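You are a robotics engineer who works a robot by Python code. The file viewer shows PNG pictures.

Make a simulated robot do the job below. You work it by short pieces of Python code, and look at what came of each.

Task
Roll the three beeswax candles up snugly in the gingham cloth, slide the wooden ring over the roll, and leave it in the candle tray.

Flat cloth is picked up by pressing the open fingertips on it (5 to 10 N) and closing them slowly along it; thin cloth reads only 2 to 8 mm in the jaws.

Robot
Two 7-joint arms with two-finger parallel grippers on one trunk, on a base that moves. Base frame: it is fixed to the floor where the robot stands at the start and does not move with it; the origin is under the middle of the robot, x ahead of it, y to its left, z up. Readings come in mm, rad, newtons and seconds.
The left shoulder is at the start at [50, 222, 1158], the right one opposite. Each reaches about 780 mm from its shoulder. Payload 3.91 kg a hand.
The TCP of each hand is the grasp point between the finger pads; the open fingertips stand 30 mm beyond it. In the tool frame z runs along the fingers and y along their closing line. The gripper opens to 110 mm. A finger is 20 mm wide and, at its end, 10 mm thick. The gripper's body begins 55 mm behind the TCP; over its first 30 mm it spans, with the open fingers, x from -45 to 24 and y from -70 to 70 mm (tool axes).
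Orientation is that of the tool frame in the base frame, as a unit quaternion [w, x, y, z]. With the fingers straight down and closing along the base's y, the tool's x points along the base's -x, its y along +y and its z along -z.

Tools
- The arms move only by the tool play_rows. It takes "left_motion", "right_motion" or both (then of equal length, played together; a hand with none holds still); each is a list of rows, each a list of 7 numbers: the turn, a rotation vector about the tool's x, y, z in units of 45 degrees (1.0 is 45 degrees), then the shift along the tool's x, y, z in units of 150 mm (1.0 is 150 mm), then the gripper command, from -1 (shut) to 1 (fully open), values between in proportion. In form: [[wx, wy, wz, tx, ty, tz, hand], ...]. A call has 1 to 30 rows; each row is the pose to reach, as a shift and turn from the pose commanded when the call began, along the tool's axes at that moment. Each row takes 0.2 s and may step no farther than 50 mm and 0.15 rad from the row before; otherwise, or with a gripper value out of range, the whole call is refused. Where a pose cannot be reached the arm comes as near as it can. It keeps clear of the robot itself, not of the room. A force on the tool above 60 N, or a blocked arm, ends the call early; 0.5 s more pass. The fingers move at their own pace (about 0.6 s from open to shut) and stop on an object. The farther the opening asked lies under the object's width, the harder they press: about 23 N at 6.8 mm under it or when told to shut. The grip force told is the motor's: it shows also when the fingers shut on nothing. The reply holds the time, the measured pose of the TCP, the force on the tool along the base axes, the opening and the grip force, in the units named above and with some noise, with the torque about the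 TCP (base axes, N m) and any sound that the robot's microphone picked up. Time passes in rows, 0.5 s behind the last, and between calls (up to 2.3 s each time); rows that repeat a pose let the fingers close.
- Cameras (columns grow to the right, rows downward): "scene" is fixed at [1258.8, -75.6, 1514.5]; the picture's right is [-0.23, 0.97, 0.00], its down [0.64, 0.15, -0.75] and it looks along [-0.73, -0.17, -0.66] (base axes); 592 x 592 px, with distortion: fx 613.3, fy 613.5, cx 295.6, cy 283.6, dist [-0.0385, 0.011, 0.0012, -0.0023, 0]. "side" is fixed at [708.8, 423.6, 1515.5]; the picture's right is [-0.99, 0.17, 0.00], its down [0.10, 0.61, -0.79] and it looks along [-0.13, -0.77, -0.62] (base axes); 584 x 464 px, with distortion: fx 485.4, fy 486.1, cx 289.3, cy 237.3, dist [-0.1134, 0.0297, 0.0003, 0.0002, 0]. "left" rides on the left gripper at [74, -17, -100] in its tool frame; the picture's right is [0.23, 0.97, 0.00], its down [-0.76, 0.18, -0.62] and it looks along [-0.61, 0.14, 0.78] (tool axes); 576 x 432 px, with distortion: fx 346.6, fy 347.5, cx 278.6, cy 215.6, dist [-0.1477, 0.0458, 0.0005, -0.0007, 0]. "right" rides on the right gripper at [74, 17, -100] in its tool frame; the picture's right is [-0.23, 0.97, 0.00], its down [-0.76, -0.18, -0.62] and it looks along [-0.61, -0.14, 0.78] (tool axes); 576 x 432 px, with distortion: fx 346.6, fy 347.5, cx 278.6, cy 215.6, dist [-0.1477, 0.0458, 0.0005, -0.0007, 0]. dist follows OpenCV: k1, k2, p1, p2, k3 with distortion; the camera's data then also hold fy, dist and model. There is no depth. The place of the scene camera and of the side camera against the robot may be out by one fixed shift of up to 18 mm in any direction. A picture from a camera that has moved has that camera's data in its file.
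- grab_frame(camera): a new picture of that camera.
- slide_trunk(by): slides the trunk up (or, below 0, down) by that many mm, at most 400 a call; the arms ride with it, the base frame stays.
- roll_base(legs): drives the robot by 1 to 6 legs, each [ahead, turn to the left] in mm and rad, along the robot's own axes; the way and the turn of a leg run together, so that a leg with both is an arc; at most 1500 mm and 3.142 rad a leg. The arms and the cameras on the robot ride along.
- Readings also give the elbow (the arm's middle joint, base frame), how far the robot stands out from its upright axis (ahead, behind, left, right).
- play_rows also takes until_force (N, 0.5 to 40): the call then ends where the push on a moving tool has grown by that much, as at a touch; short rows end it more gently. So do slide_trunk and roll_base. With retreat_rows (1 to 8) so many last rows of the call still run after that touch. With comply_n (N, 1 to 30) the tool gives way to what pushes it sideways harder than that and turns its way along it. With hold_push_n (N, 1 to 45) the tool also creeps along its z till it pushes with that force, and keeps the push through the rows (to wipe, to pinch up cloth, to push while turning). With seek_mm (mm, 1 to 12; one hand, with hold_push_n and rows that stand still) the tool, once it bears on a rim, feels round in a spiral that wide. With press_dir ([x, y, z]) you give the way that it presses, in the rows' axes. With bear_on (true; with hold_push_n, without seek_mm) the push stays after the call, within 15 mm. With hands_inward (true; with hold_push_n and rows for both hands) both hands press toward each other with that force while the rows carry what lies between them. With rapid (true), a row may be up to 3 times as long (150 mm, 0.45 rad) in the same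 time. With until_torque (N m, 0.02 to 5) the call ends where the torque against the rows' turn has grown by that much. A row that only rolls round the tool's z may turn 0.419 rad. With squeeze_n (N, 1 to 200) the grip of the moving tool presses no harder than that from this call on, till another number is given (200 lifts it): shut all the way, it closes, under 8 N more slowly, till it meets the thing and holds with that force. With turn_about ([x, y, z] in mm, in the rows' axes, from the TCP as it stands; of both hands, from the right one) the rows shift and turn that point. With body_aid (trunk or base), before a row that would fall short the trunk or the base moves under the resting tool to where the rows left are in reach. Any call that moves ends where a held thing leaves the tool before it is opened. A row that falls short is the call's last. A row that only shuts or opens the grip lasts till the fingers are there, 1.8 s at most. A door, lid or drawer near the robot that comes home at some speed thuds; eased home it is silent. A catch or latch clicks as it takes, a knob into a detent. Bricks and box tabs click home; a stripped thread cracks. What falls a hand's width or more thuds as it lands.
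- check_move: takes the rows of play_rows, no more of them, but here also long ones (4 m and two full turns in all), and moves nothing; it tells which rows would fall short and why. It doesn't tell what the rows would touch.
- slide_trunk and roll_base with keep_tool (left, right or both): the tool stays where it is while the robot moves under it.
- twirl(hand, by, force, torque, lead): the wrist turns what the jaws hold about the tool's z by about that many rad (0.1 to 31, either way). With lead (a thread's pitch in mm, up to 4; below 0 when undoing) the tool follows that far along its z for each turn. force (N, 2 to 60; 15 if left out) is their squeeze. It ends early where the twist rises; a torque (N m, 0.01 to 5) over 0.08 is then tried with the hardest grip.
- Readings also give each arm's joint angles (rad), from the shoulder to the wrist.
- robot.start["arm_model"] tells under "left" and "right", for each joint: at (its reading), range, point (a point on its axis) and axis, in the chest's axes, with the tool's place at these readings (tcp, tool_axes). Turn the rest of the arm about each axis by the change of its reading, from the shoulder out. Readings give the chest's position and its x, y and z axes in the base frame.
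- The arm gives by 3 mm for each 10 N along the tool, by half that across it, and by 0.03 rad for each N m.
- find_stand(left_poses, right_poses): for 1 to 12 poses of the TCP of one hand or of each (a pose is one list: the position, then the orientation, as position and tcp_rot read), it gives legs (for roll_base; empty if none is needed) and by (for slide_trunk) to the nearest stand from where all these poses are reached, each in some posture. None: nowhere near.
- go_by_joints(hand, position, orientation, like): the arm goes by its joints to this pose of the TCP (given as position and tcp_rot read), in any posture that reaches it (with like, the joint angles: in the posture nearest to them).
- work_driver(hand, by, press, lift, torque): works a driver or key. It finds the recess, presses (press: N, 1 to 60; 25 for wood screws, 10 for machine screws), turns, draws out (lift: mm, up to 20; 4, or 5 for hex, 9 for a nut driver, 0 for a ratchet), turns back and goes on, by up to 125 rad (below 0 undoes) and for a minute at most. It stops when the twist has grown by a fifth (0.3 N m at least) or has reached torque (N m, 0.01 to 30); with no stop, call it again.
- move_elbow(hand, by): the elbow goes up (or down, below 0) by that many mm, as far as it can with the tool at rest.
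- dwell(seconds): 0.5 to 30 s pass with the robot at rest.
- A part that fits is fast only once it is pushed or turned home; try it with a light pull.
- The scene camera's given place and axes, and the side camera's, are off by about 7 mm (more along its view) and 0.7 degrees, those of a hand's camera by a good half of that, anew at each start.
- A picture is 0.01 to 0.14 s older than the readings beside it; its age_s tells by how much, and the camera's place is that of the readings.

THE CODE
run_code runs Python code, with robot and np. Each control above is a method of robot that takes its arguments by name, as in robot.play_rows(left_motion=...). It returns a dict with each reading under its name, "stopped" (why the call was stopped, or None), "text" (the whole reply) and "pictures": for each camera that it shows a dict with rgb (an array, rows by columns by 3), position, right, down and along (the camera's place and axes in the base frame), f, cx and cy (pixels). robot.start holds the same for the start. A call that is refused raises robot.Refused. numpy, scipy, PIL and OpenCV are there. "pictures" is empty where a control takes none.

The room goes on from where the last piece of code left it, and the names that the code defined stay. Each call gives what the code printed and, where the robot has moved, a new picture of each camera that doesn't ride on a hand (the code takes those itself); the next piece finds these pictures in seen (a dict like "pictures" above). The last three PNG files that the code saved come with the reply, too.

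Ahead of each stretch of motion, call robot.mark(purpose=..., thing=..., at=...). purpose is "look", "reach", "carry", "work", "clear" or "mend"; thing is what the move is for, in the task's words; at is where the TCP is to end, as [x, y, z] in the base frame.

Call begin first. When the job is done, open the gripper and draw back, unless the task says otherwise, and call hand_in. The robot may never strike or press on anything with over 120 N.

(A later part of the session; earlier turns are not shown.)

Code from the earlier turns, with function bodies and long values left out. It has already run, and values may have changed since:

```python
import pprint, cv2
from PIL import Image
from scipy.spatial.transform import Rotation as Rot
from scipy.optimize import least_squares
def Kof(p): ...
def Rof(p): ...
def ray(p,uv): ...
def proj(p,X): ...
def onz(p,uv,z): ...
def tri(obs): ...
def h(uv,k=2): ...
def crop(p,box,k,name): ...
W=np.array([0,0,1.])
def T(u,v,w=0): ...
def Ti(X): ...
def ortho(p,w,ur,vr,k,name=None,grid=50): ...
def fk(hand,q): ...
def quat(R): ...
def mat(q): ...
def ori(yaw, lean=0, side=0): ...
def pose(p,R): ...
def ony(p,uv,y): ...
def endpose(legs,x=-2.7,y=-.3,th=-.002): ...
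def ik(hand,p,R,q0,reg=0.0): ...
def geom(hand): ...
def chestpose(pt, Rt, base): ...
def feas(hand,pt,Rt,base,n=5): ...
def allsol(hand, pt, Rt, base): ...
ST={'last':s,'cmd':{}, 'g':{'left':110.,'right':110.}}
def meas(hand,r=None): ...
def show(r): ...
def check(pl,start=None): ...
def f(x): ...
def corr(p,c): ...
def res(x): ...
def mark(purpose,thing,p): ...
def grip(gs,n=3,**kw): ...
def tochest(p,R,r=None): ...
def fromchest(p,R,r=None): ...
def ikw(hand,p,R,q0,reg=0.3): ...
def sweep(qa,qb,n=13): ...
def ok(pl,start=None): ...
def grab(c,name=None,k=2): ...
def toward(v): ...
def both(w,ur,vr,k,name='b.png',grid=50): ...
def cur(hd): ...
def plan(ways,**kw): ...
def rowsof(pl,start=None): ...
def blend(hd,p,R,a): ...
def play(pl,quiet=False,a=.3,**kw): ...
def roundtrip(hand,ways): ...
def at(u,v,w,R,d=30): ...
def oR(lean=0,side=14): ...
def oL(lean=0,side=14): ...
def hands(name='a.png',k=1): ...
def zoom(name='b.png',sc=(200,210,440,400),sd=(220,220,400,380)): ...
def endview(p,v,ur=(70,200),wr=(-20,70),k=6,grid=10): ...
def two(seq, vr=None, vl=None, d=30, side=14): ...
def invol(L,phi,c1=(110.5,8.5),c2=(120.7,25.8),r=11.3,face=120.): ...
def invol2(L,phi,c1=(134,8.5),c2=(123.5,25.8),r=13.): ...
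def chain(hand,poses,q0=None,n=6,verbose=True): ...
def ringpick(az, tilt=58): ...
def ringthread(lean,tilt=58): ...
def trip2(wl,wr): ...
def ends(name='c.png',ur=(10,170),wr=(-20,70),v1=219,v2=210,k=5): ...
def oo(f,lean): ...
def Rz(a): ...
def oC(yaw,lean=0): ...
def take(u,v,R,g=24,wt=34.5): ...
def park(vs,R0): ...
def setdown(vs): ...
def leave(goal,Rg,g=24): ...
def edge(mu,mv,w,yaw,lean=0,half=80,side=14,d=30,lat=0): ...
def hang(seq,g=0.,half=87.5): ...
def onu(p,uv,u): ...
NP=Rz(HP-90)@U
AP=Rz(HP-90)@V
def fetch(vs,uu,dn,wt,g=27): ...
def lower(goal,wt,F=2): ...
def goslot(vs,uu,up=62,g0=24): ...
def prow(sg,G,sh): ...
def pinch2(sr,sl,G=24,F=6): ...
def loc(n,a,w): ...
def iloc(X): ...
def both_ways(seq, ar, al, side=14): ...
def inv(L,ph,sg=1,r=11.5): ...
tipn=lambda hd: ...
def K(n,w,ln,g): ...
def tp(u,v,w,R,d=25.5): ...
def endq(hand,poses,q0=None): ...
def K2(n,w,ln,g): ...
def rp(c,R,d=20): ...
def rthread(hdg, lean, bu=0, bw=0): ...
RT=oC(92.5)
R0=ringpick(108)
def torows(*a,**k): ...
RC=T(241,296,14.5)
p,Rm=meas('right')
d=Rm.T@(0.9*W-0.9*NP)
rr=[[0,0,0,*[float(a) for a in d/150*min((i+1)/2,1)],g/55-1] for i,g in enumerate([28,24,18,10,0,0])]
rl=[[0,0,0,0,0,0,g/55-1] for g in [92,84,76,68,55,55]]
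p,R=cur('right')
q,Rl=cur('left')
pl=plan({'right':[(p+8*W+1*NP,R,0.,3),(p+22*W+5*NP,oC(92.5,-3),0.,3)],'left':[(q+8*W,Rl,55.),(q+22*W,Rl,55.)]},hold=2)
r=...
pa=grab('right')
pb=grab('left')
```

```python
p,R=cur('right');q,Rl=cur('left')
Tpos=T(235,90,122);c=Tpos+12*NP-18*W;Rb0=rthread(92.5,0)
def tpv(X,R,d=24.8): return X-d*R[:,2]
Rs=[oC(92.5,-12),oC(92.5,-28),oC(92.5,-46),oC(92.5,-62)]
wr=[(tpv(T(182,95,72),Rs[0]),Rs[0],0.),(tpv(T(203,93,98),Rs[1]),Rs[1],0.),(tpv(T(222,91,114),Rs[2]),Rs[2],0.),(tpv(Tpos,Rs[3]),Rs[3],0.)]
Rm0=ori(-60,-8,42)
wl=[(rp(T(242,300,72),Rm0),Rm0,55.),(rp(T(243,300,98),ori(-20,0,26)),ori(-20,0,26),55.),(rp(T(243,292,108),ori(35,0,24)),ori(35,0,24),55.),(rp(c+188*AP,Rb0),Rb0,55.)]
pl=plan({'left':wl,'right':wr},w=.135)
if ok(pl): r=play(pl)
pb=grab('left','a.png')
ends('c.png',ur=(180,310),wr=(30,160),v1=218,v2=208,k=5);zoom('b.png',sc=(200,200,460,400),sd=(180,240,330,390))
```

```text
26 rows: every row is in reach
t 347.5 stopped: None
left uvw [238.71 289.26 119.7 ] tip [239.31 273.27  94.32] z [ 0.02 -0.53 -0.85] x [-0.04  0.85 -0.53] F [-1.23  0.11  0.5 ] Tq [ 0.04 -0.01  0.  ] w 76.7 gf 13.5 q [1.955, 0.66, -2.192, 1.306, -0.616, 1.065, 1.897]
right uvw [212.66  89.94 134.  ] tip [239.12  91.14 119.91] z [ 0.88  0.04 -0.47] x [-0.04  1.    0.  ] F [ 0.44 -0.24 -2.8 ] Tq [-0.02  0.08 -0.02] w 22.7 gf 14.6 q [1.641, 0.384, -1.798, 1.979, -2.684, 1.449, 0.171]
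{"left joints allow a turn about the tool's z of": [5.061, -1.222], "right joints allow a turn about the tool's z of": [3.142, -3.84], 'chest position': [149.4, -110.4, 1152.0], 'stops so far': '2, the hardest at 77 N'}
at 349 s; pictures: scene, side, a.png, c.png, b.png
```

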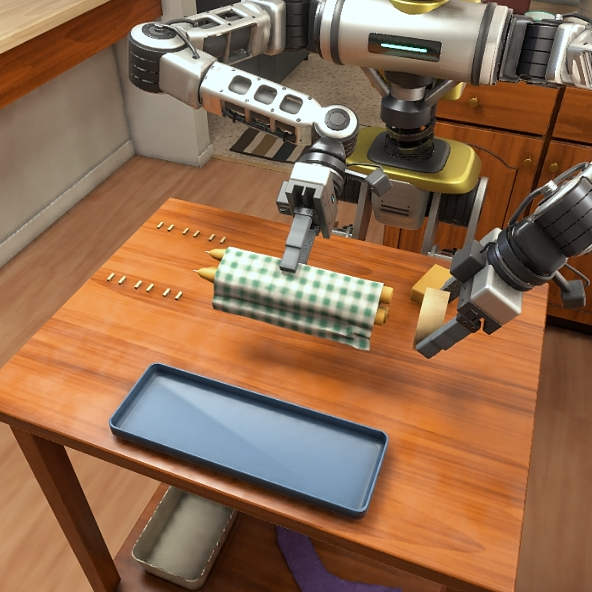

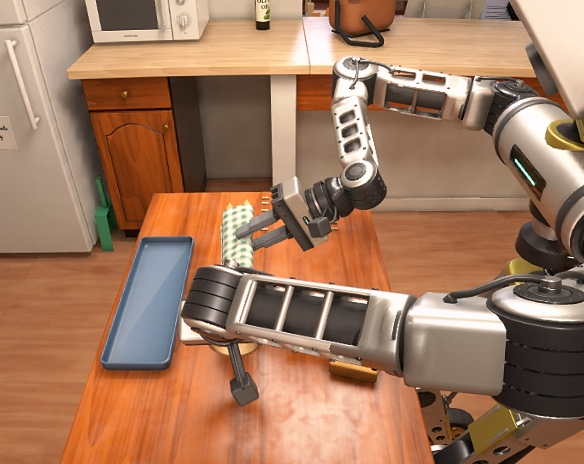

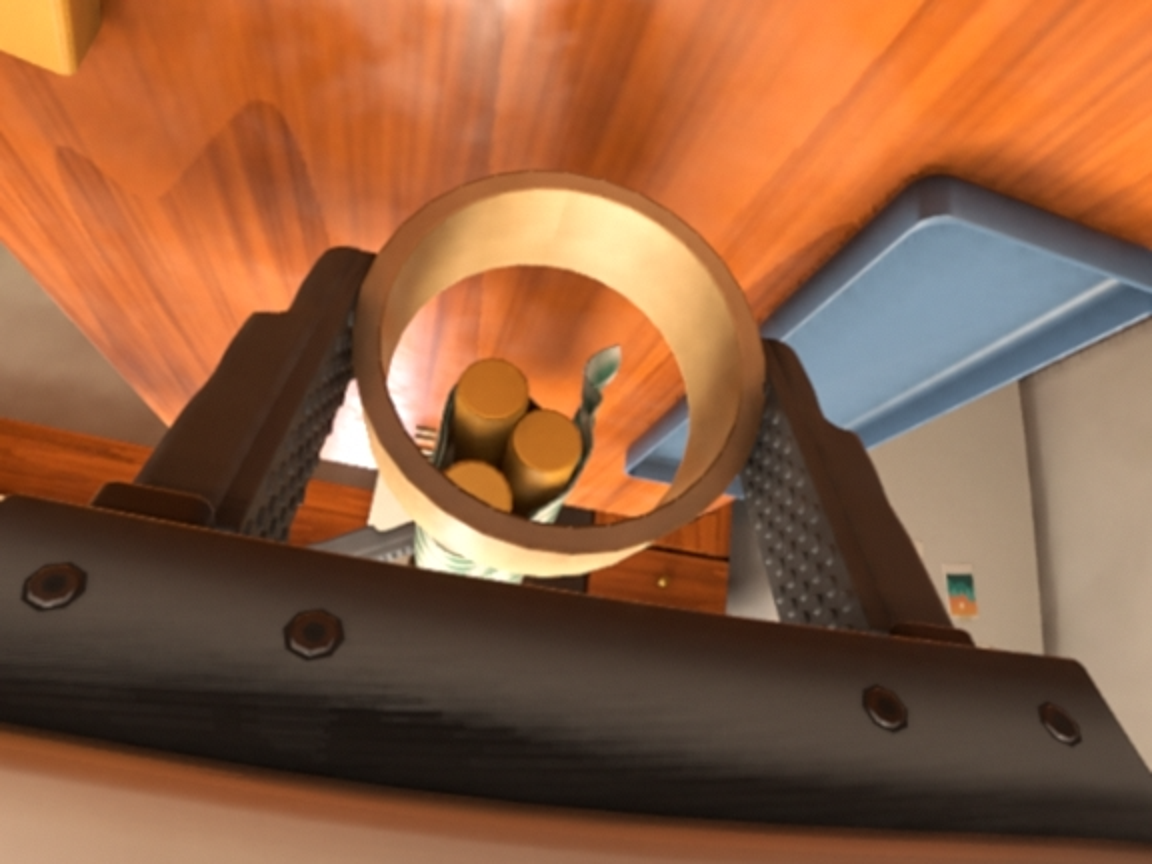

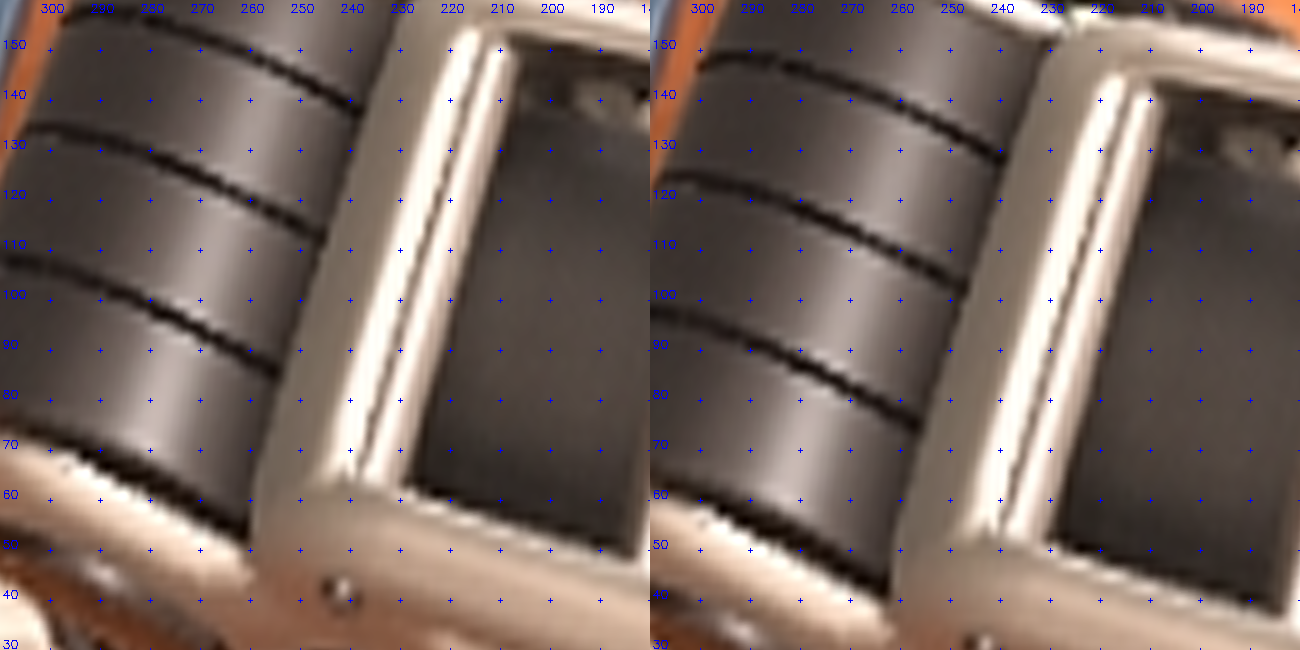

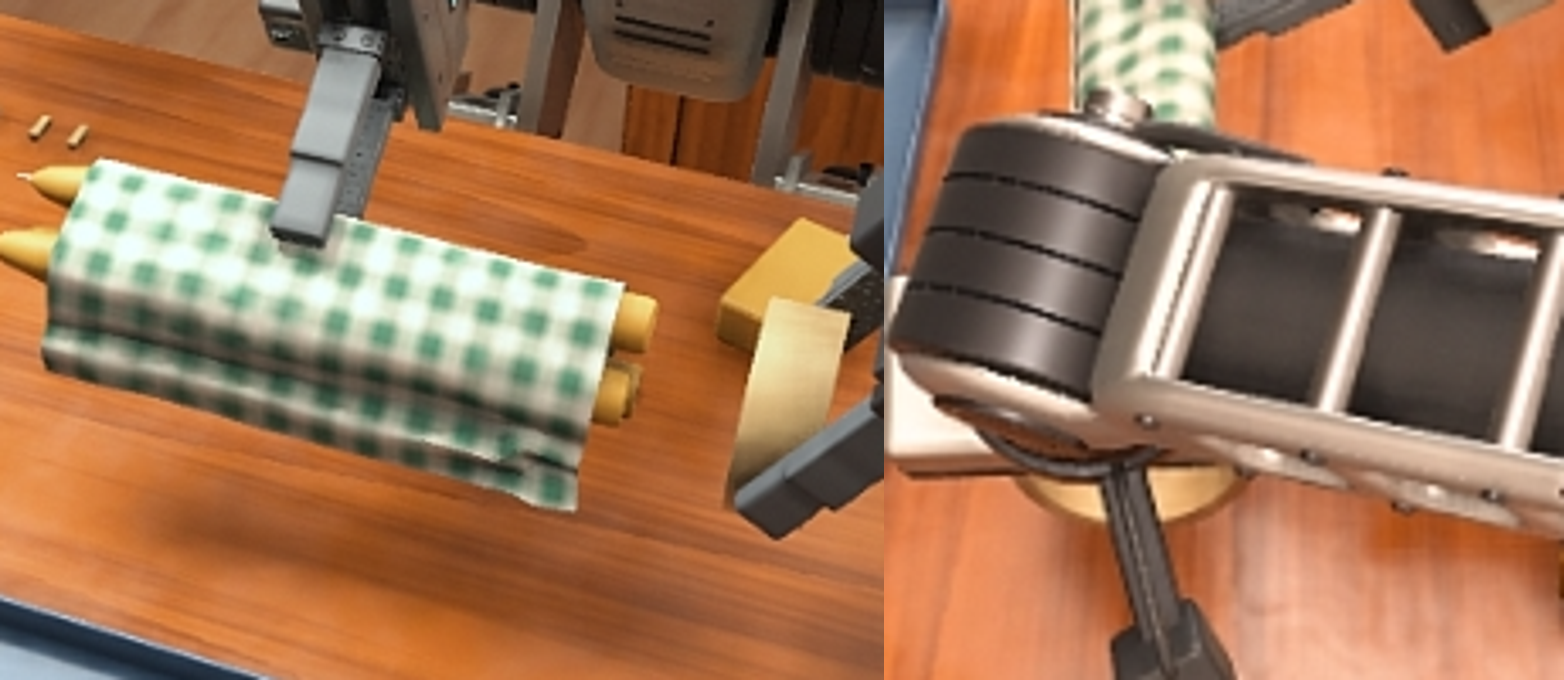

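```python
pr0,Rr0=meas('right');TC=pr0+24.8*Rr0[:,2]
def L3(X): d=X-TC;return np.array([d@NP,d@AP,d@W])
def X3(n,a,w): return TC+n*NP+a*AP+w*W
def secview(p,a,nr=(-40,70),wr=(-80,35),k=5,circ=None):
    ns=np.arange(nr[0],nr[1],1/k);ws=np.arange(wr[1],wr[0],-1/k);WW,NN=np.meshgrid(ws,ns,indexing='ij')
    X=TC+NN[...,None]*NP+a*AP+WW[...,None]*W
    uv=proj(p,X.reshape(-1,3)).reshape(len(ws),len(ns),2).astype(np.float32)
    im=cv2.remap(p['rgb'],uv[...,0],uv[...,1],cv2.INTER_CUBIC)
    for n in range(nr[0],nr[1],10):
        cv2.putText(im,str(n),(int((n-nr[0])*k)+2,12),0,.4,(0,0,255),1)
        for w in range(wr[0],wr[1],10): cv2.drawMarker(im,(int((n-nr[0])*k),int((wr[1]-w)*k)),(0,0,255),0,5,1)
    for w in range(wr[0],wr[1],10): cv2.putText(im,str(w),(2,int((wr[1]-w)*k)-2),0,.4,(0,0,255),1)
    if circ: cv2.circle(im,(int((circ[0]-nr[0])*k),int((wr[1]-circ[1])*k)),int(circ[2]*k),(255,0,0),1)
    return im
pl0,Rl0=meas('left');print('ring nominal',L3(pl0+20*Rl0[:,2]),'cam',L3(pb['position']))
pc=grab('scene')
for nm,u1,u2 in (('P',(200+628/3.4,200+395/3.4),(543/2,444/2)),('T',(200+648/3.4,200+324/3.4),(478/2,491/2)),('corner',(200+576/3.4,200+510/3.4),(619/2,346/2))):
    X,e=tri([(pc,u1),(pb,u2)]);print(nm,L3(X),e)
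Image.fromarray(np.hstack([secview(pb,128),secview(pb,117),secview(pb,201)])).save('b.png')
```

```text
ring nominal [ 12.76 187.29 -19.57] cam [ -2.66 311.4   43.54]
P [ 19.04 129.46 -16.43] [2.4, 2.4]
T [  2.39 131.02   1.62] [4.0, 4.0]
corner [ 40.3  119.12 -57.16] [1.9, 1.9]
at 349 s; pictures: b.png
```

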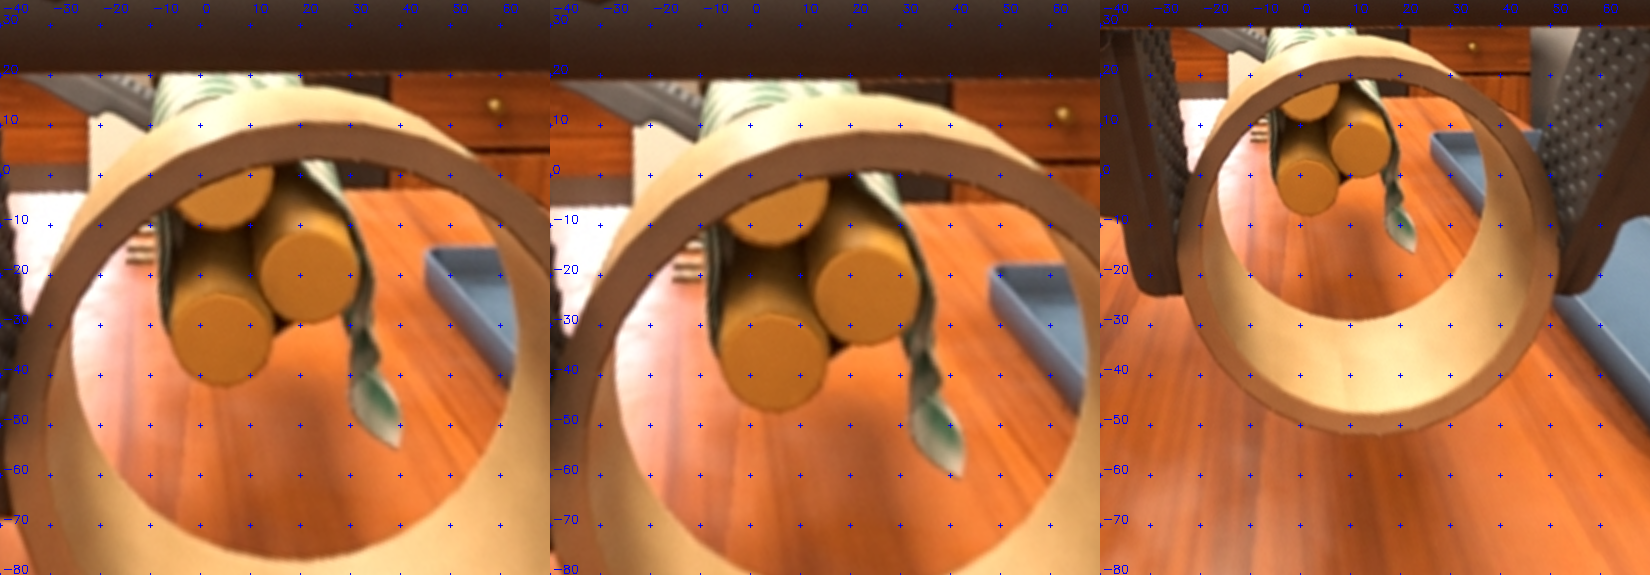

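```python
ax_t=np.array([np.sin(np.radians(58)),0,-np.cos(np.radians(58))])
tin=[(560,187),(470,198),(405,255),(382,350),(410,445),(480,503),(590,526),(680,500),(735,430),(740,350),(700,255),(640,205)]
tout=[(545,171),(440,194),(375,255),(353,350),(385,450),(470,523),(590,553),(690,523),(750,460),(763,350),(720,250),(640,189)]
lin=[(530,265),(450,288),(400,340),(600,282),(660,340),(688,430),(675,478)]
def planept(p,uv,c,n):
    o,d=ray(p,np.array(uv)/2.);return o+d*((c-o)@n)/(d@n)
def resr(x):
    c=pl0+Rl0@x[:3];n=Rl0@(Rot.from_rotvec([0,x[3],0]).as_matrix()@ax_t);out=[]
    for pts,off,rad in((tin,15,x[4]),(tout,15,39.3),(lin,-15,x[4])):
        cc=c+off*n;out+=[np.linalg.norm(planept(pb,uv,cc,n)-cc)-rad for uv in pts]
    return np.array(out+[x[3]*20])
sol=least_squares(resr,[0,0,20,0,34.2]);print(sol.x,np.abs(sol.fun).max());CR=sol.x[:3]
print('ring centre now',L3(pl0+Rl0@CR),'axis',np.array([NP,AP,W])@(Rl0@ax_t))
im=cv2.resize(pb['rgb'],None,fx=2,fy=2,interpolation=cv2.INTER_CUBIC)
n_=Rl0@ax_t;e1=Rl0[:,1];e2=np.cross(n_,e1);th=np.linspace(0,6.283,40)
for off,rad in((15,sol.x[4]),(15,39.3),(-15,sol.x[4])):
    P_=pl0+Rl0@CR+off*n_+rad*(np.outer(np.cos(th),e1)+np.outer(np.sin(th),e2))
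    for uv in proj(pb,P_): cv2.circle(im,(int(uv[0]*2),int(uv[1]*2)),2,(0,0,255),-1)
Image.fromarray(im[100:650,300:850]).resize((1100,1100),Image.BICUBIC).save('a.png')
E_=0.63*NP-0.777*W;E_/=np.linalg.norm(E_);CF=(8,-17.5)
def ringpose(s,a,beta,lean=0,cf=None):
    # leading bottom inner edge at s along E_ from the bore's final centre, and at a along the roll
    cf=cf or CF
    Rb=Rot.from_rotvec(np.radians(beta)*np.cross(AP,E_)).as_matrix()
    R=Rb@rthread(92.5,lean);n=Rb@AP;e=Rb@E_
    edge_=X3(cf[0],a,cf[1])+s*E_;cen=edge_-34*e+15*n
    return cen-R@CR,R
sc_=[(58,135,26),(59,104,30),(34,103,30),(33.5,100,15),(34,96,0)]
wl=[(*ringpose(*x),55.) for x in sc_]+[(*ringpose(34,16,0,8),55.)]
for x in wl: print(L3(x[0]+x[1]@CR).round(1),(np.array([NP,AP,W])@x[1]@ax_t).round(2))
roundtrip('left',wl);chain('left',[(str(i),x[0],x[1]) for i,x in enumerate(wl)]);
```

```text
[-5.15  1.45 18.48 -0.01 34.68] 1.186607565063838
ring centre now [ 14.22 183.75 -15.55] axis [ 0.  1. -0.]
[ 29.4 163.4 -43.9] [ 0.28  0.9  -0.34]
[ 31.3 134.  -46.3] [ 0.31  0.87 -0.39]
[ 15.6 133.  -26.9] [ 0.31  0.87 -0.39]
[ 10.9 123.3 -21. ] [ 0.16  0.97 -0.2 ]
[  8.  111.  -17.5] [0. 1. 0.]
[  8.   31.  -17.5] [0. 1. 0.]
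trip: every row is in reach
left 0 [ 1.6   0.54 -1.95  0.85 -0.37  1.36  1.35] err 0.0 margin 0.42 elbow [ 13. 476. 269.]
left 1 [ 1.56  0.45 -1.92  0.76 -0.34  1.39  1.31] err 0.0 margin 0.61 elbow [ 24. 453. 257.]
left 2 [ 1.62  0.54 -1.92  0.93 -0.35  1.33  1.37] err 0.0 margin 0.62 elbow [ 13. 475. 274.]
left 3 [ 1.79  0.58 -2.05  1.2  -0.47  1.09  1.68] err 0.0 margin 0.51 elbow [  3. 487. 316.]
left 4 [ 1.97  0.51 -2.21  1.34 -0.59  0.95  2.02] err 0.0 margin 0.36 elbow [  0. 469. 360.]
left 5 [ 1.88  0.26 -2.15  1.09 -0.49  1.07  2.11] err 0.0 margin 0.37 elbow [ 30. 399. 346.]
at 349 s; pictures: scene, side, a.png
```

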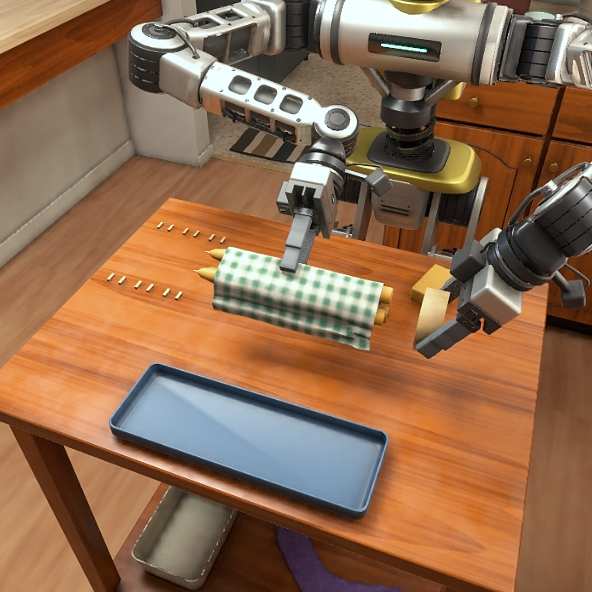

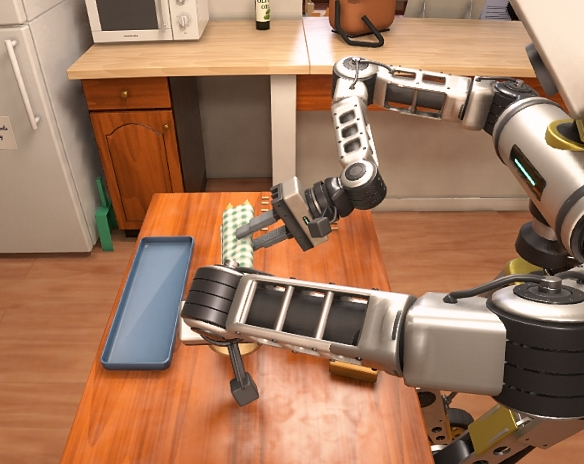

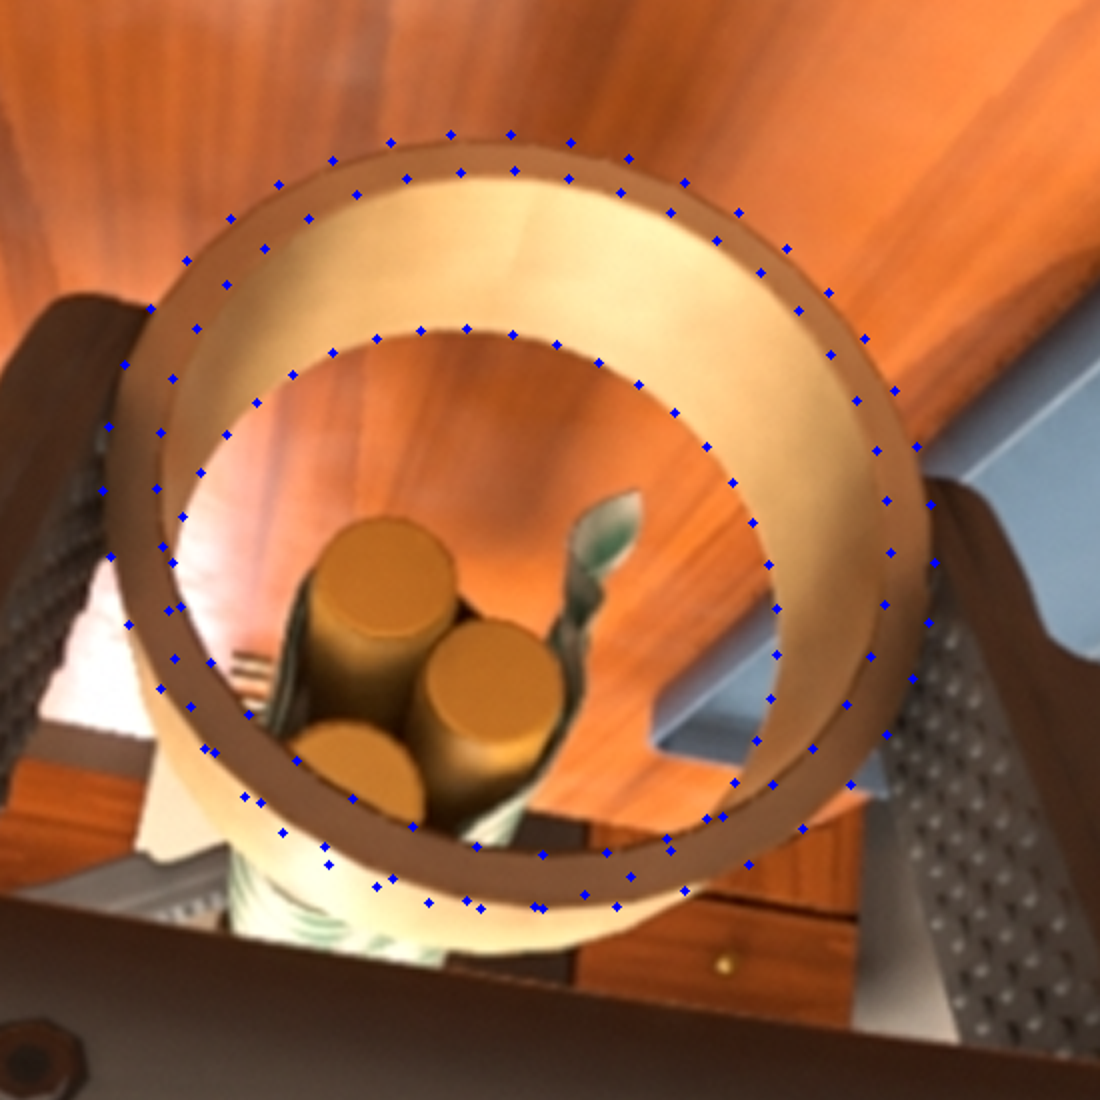

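```python
mark('work','wooden ring, slide over the roll',wl[-1][0])
pl=plan({'left':[(*wl[0],4),(*wl[1],3)]},v=16,w=.09)
if ok(pl): play(pl)
def look():
    global pb,pa
    pb=grab('left');pa=grab('right')
    Image.fromarray(np.hstack([pb['rgb'][::-1,::-1][110:400,130:470],pa['rgb'][:290,130:470]])).resize((1700,725),Image.BICUBIC).save('a.png')
    Image.fromarray(np.hstack([secview(pb,129),secview(pb,117)])).save('c.png')
    Image.fromarray(grab('scene')['rgb']).crop((180,220,460,400)).resize((1400,900),Image.BICUBIC).save('b.png')
    q,Rq_=meas('left');print('ring',L3(q+Rq_@CR).round(1))
look()
```

```text
11 rows: every row is in reach
t 351.2 stopped: None
left uvw [263.91 242.76  83.2 ] tip [258.55 218.85  65.9 ] z [-0.18 -0.8  -0.58] x [ 0.21  0.54 -0.81] F [ 0.31 -0.05 -1.2 ] Tq [0.03 0.02 0.02] w 76.7 gf 13.9 q [1.555, 0.461, -1.902, 0.771, -0.354, 1.382, 1.319]
right uvw [212.76  89.96 133.9 ] tip [239.22  91.16 119.81] z [ 0.88  0.04 -0.47] x [-0.04  1.    0.  ] F [-0.33 -0.46 -2.7 ] Tq [-0.05  0.1   0.03] w 22.7 gf 14.6 q [1.639, 0.384, -1.798, 1.979, -2.686, 1.449, 0.173]
{"left joints allow a turn about the tool's z of": [4.538, -1.92], 'chest position': [149.5, -110.3, 1152.0], 'stops so far': '2, the hardest at 77 N'}
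ring [ 32.2 132.6 -45.5]
at 351 s; pictures: scene, side, a.png, c.png, b.png
```

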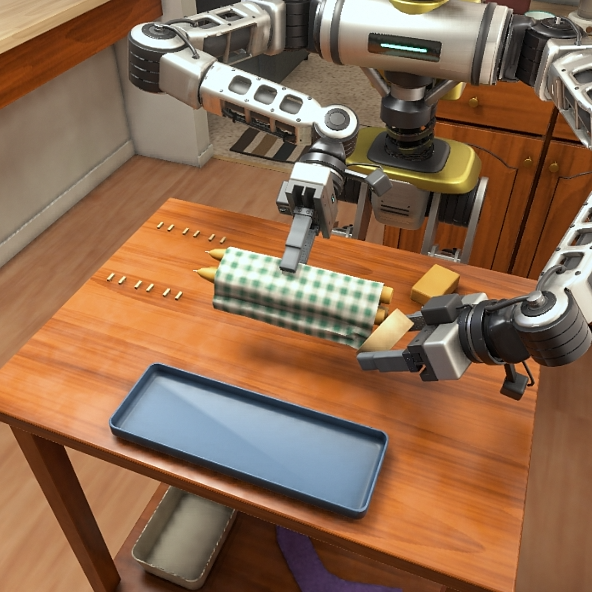

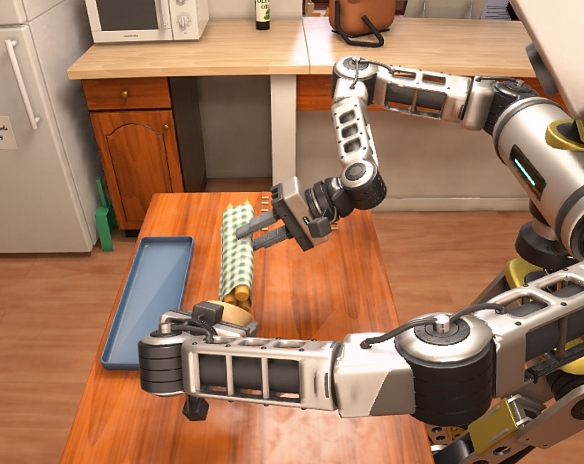

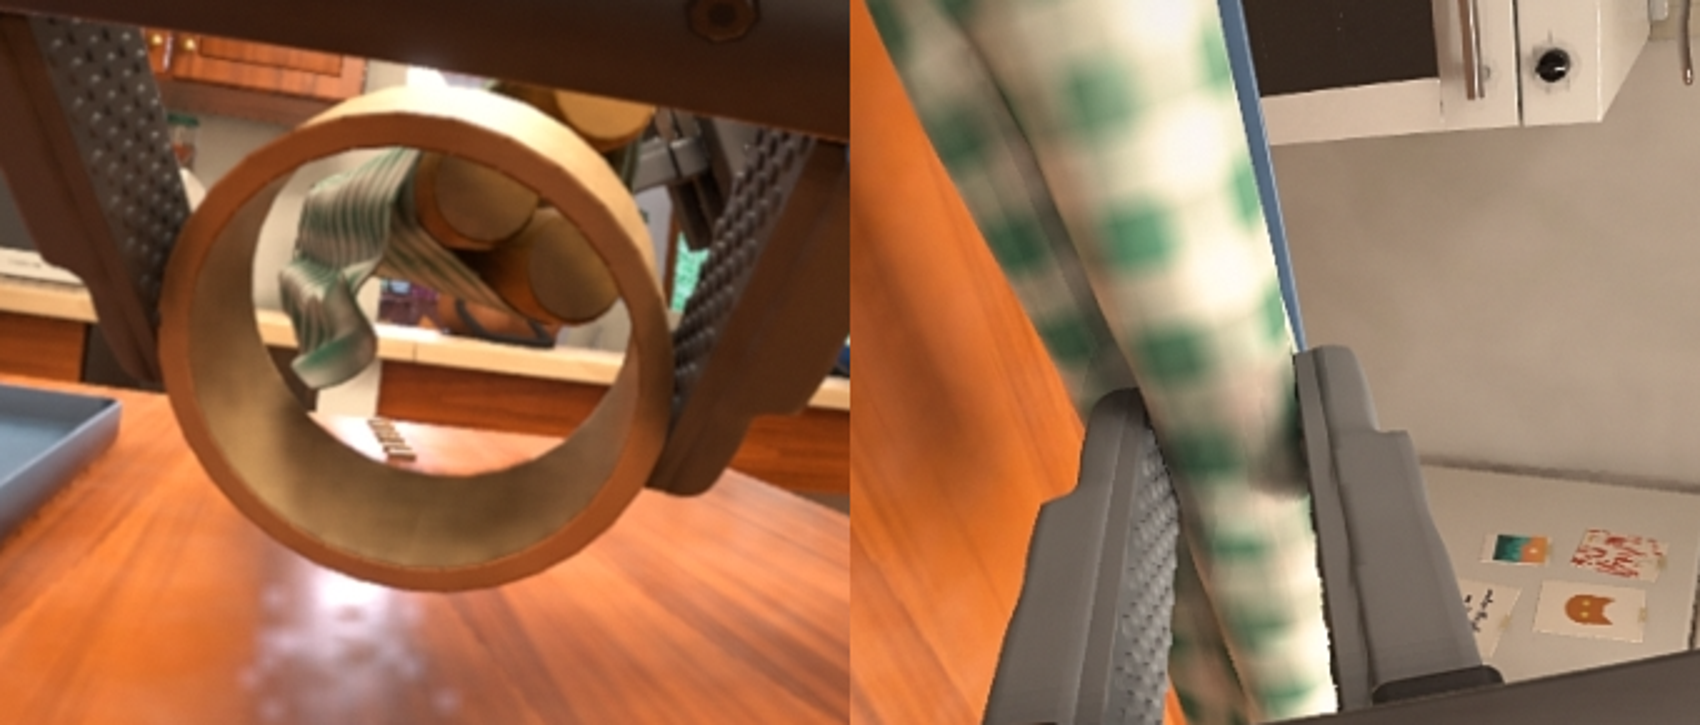

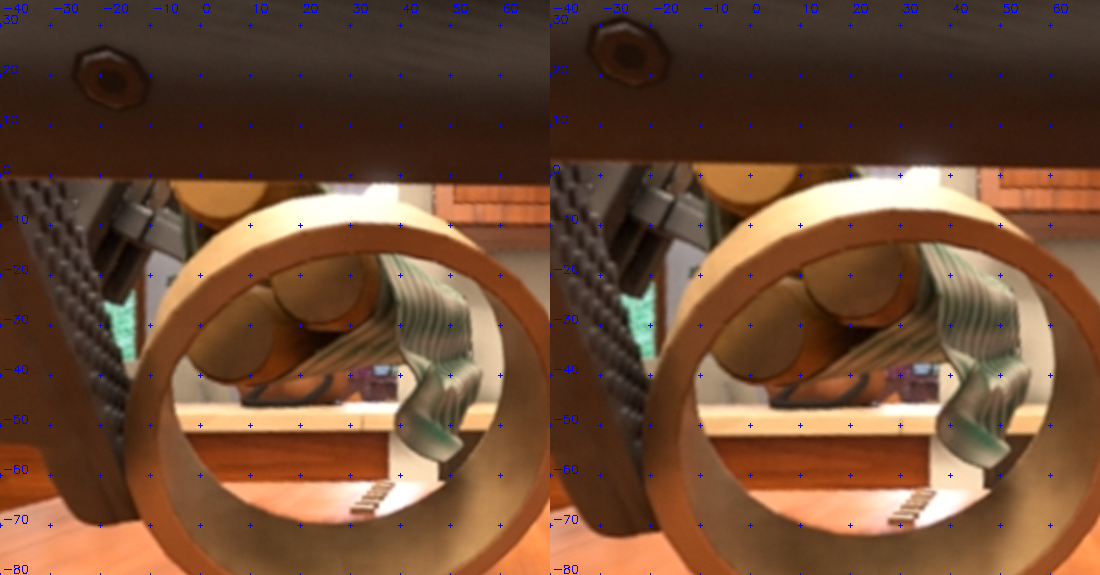

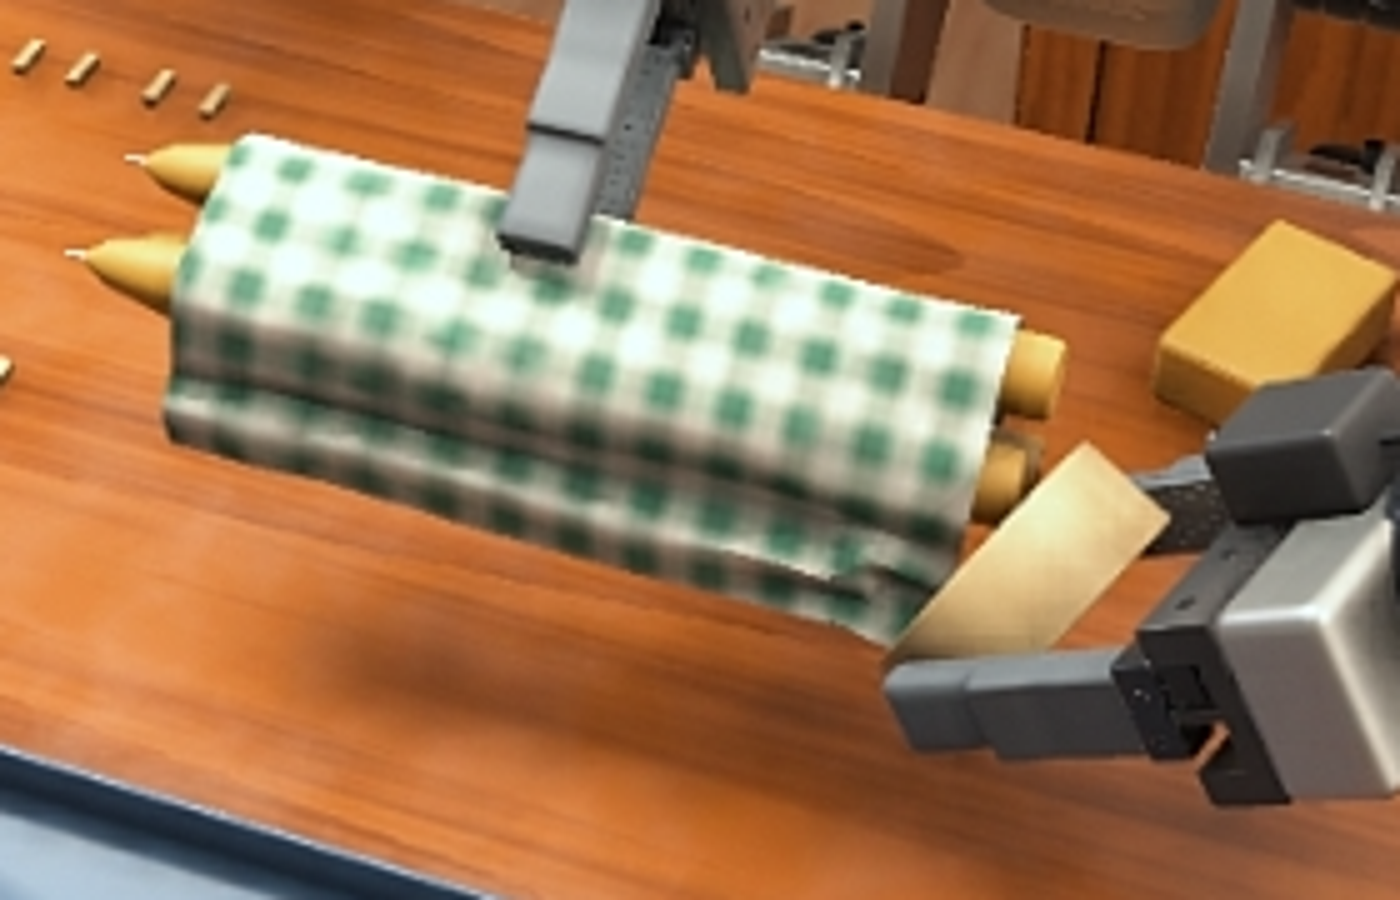

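```python
pl=plan({'left':[(*ringpose(34,103,29),55.,5)]},v=16,w=.09,sm=1.5)
if ok(pl): play(pl)
look()
```

```text
7 rows: every row is in reach
t 352.8 stopped: None
left uvw [247.48 242.35 100.4 ] tip [242.04 218.63  82.86] z [-0.18 -0.79 -0.58] x [ 0.2   0.55 -0.81] F [-0.17 -0.84  0.  ] Tq [-0.    0.01 -0.01] w 76.7 gf 13.5 q [1.618, 0.548, -1.911, 0.955, -0.374, 1.316, 1.388]
right uvw [212.79  89.76 133.8 ] tip [239.25  90.96 119.71] z [ 0.88  0.04 -0.47] x [-0.04  1.    0.  ] F [ 0.56  0.29 -0.8 ] Tq [-0.05  0.08  0.02] w 22.7 gf 15.4 q [1.639, 0.384, -1.798, 1.979, -2.686, 1.449, 0.173]
{"left joints allow a turn about the tool's z of": [4.538, -1.745], 'chest position': [149.5, -110.4, 1152.0], 'stops so far': '2, the hardest at 77 N'}
ring [ 15.8 133.  -28.5]
at 353 s; pictures: scene, side, a.png, c.png, b.png
```

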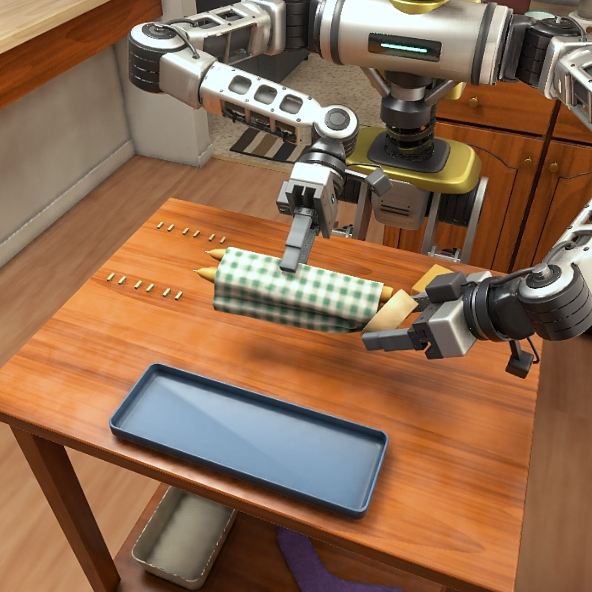

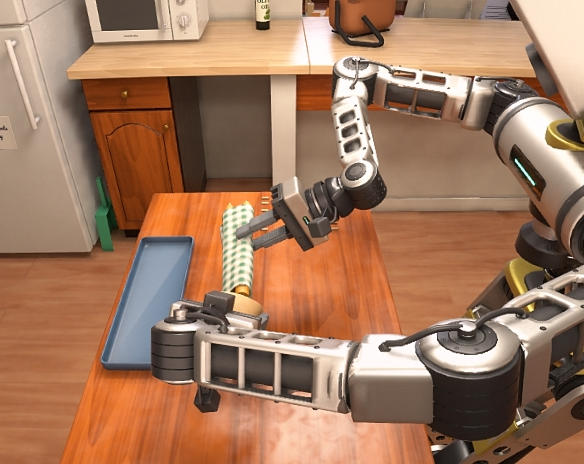

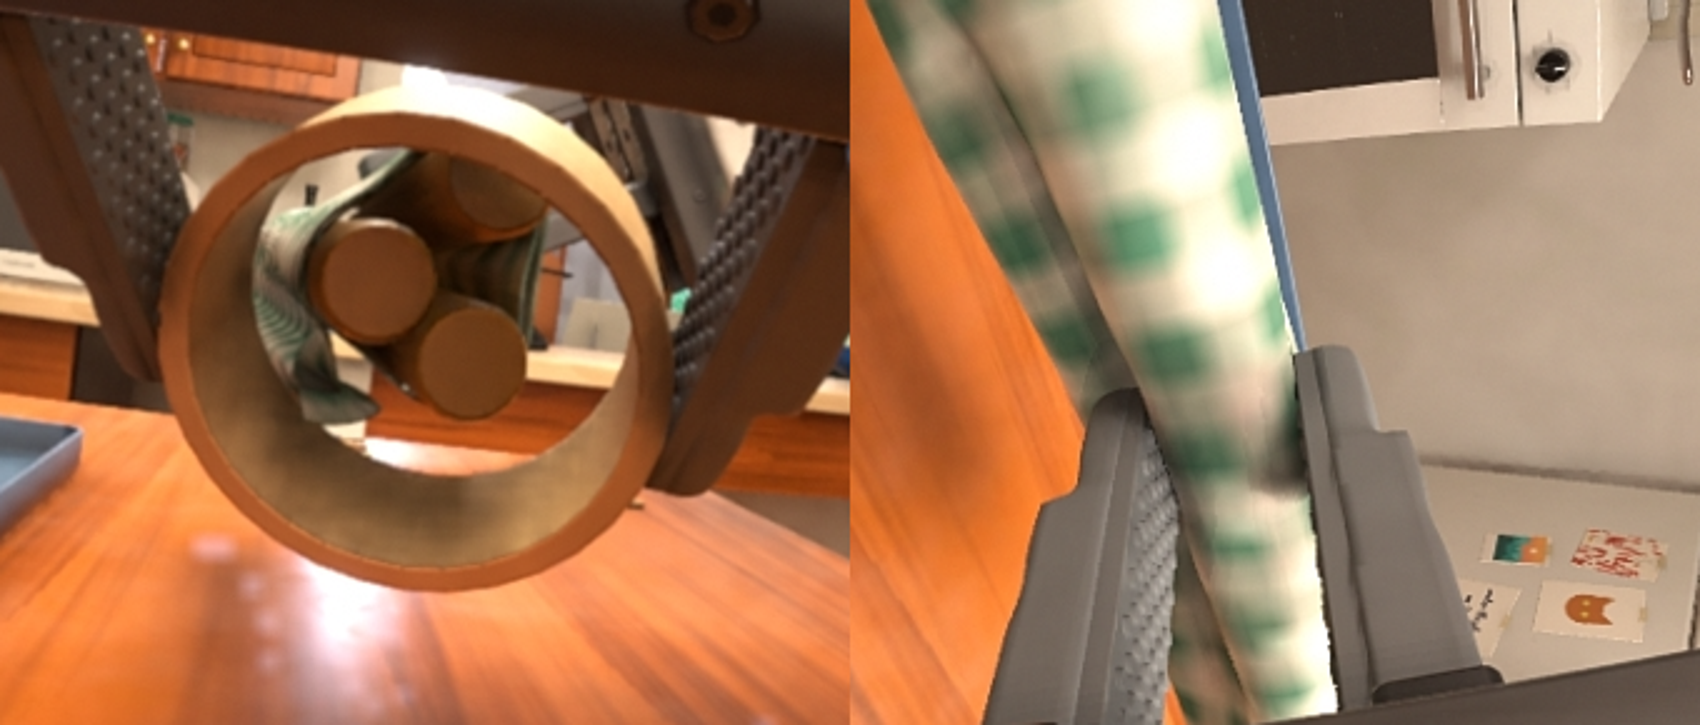

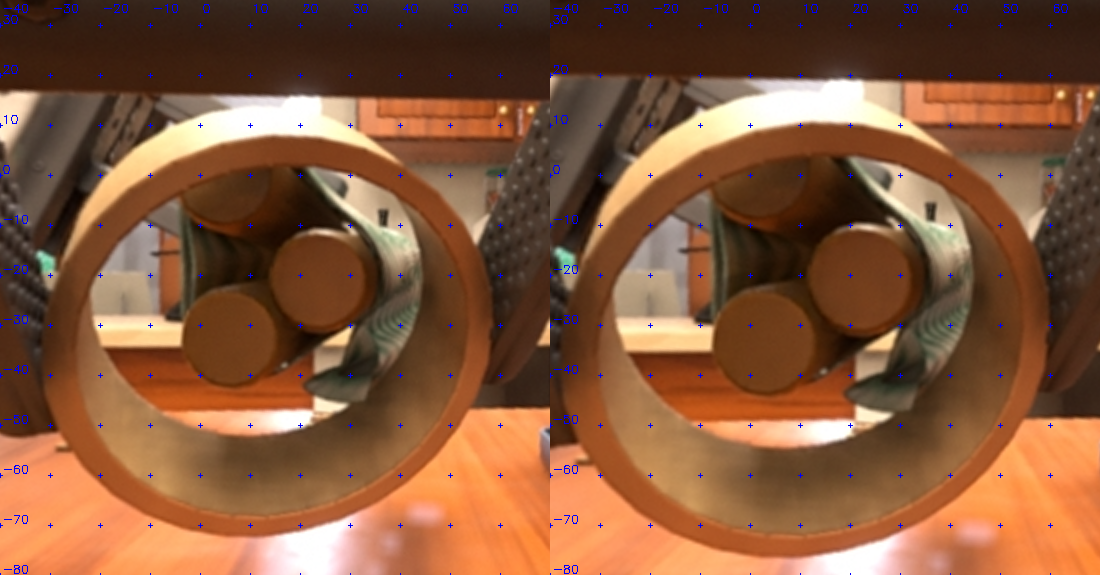

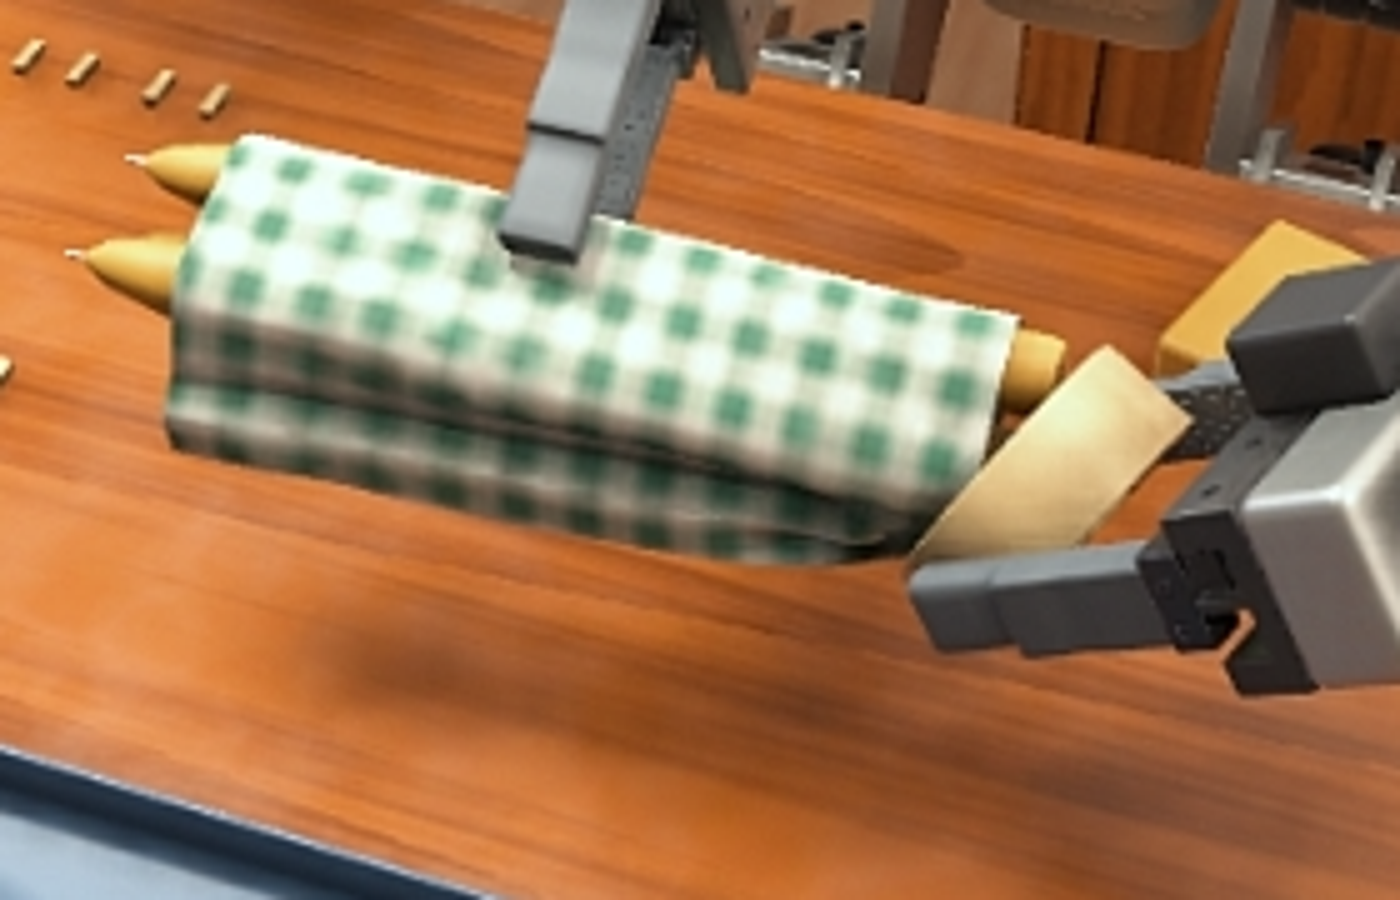

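```python
CF=(10,-15.3)
pl=plan({'left':[(*ringpose(33.5,102,22),55.,1.5),(*ringpose(33.5,100,12),55.,2),(*ringpose(34,95,0),55.,2.5)]},v=16,w=.09,sm=1.5)
if ok(pl): play(pl,until_force=3)
look()
```

```text
8 rows: every row is in reach
t 354.8 stopped: None
left uvw [237.59 214.71 119.6 ] tip [238.24 198.76  94.2 ] z [ 0.02 -0.53 -0.85] x [-0.04  0.85 -0.53] F [ 0.11 -0.08  0.  ] Tq [ 0.    0.04 -0.04] w 76.7 gf 13.5 q [1.972, 0.501, -2.211, 1.33, -0.574, 0.955, 2.011]
right uvw [212.98  89.79 133.8 ] tip [239.44  90.99 119.71] z [ 0.88  0.04 -0.47] x [-0.04  1.    0.  ] F [ 0.08 -0.49 -3.  ] Tq [-0.02  0.06  0.01] w 22.7 gf 14.9 q [1.642, 0.384, -1.796, 1.979, -2.683, 1.45, 0.171]
{"left joints allow a turn about the tool's z of": [5.236, -1.222], 'chest position': [148.6, -111.2, 1151.3], 'stops so far': '2, the hardest at 77 N'}
ring [  9.9 109.3 -15.7]
at 355 s; pictures: scene, side, a.png, c.png, b.png
```

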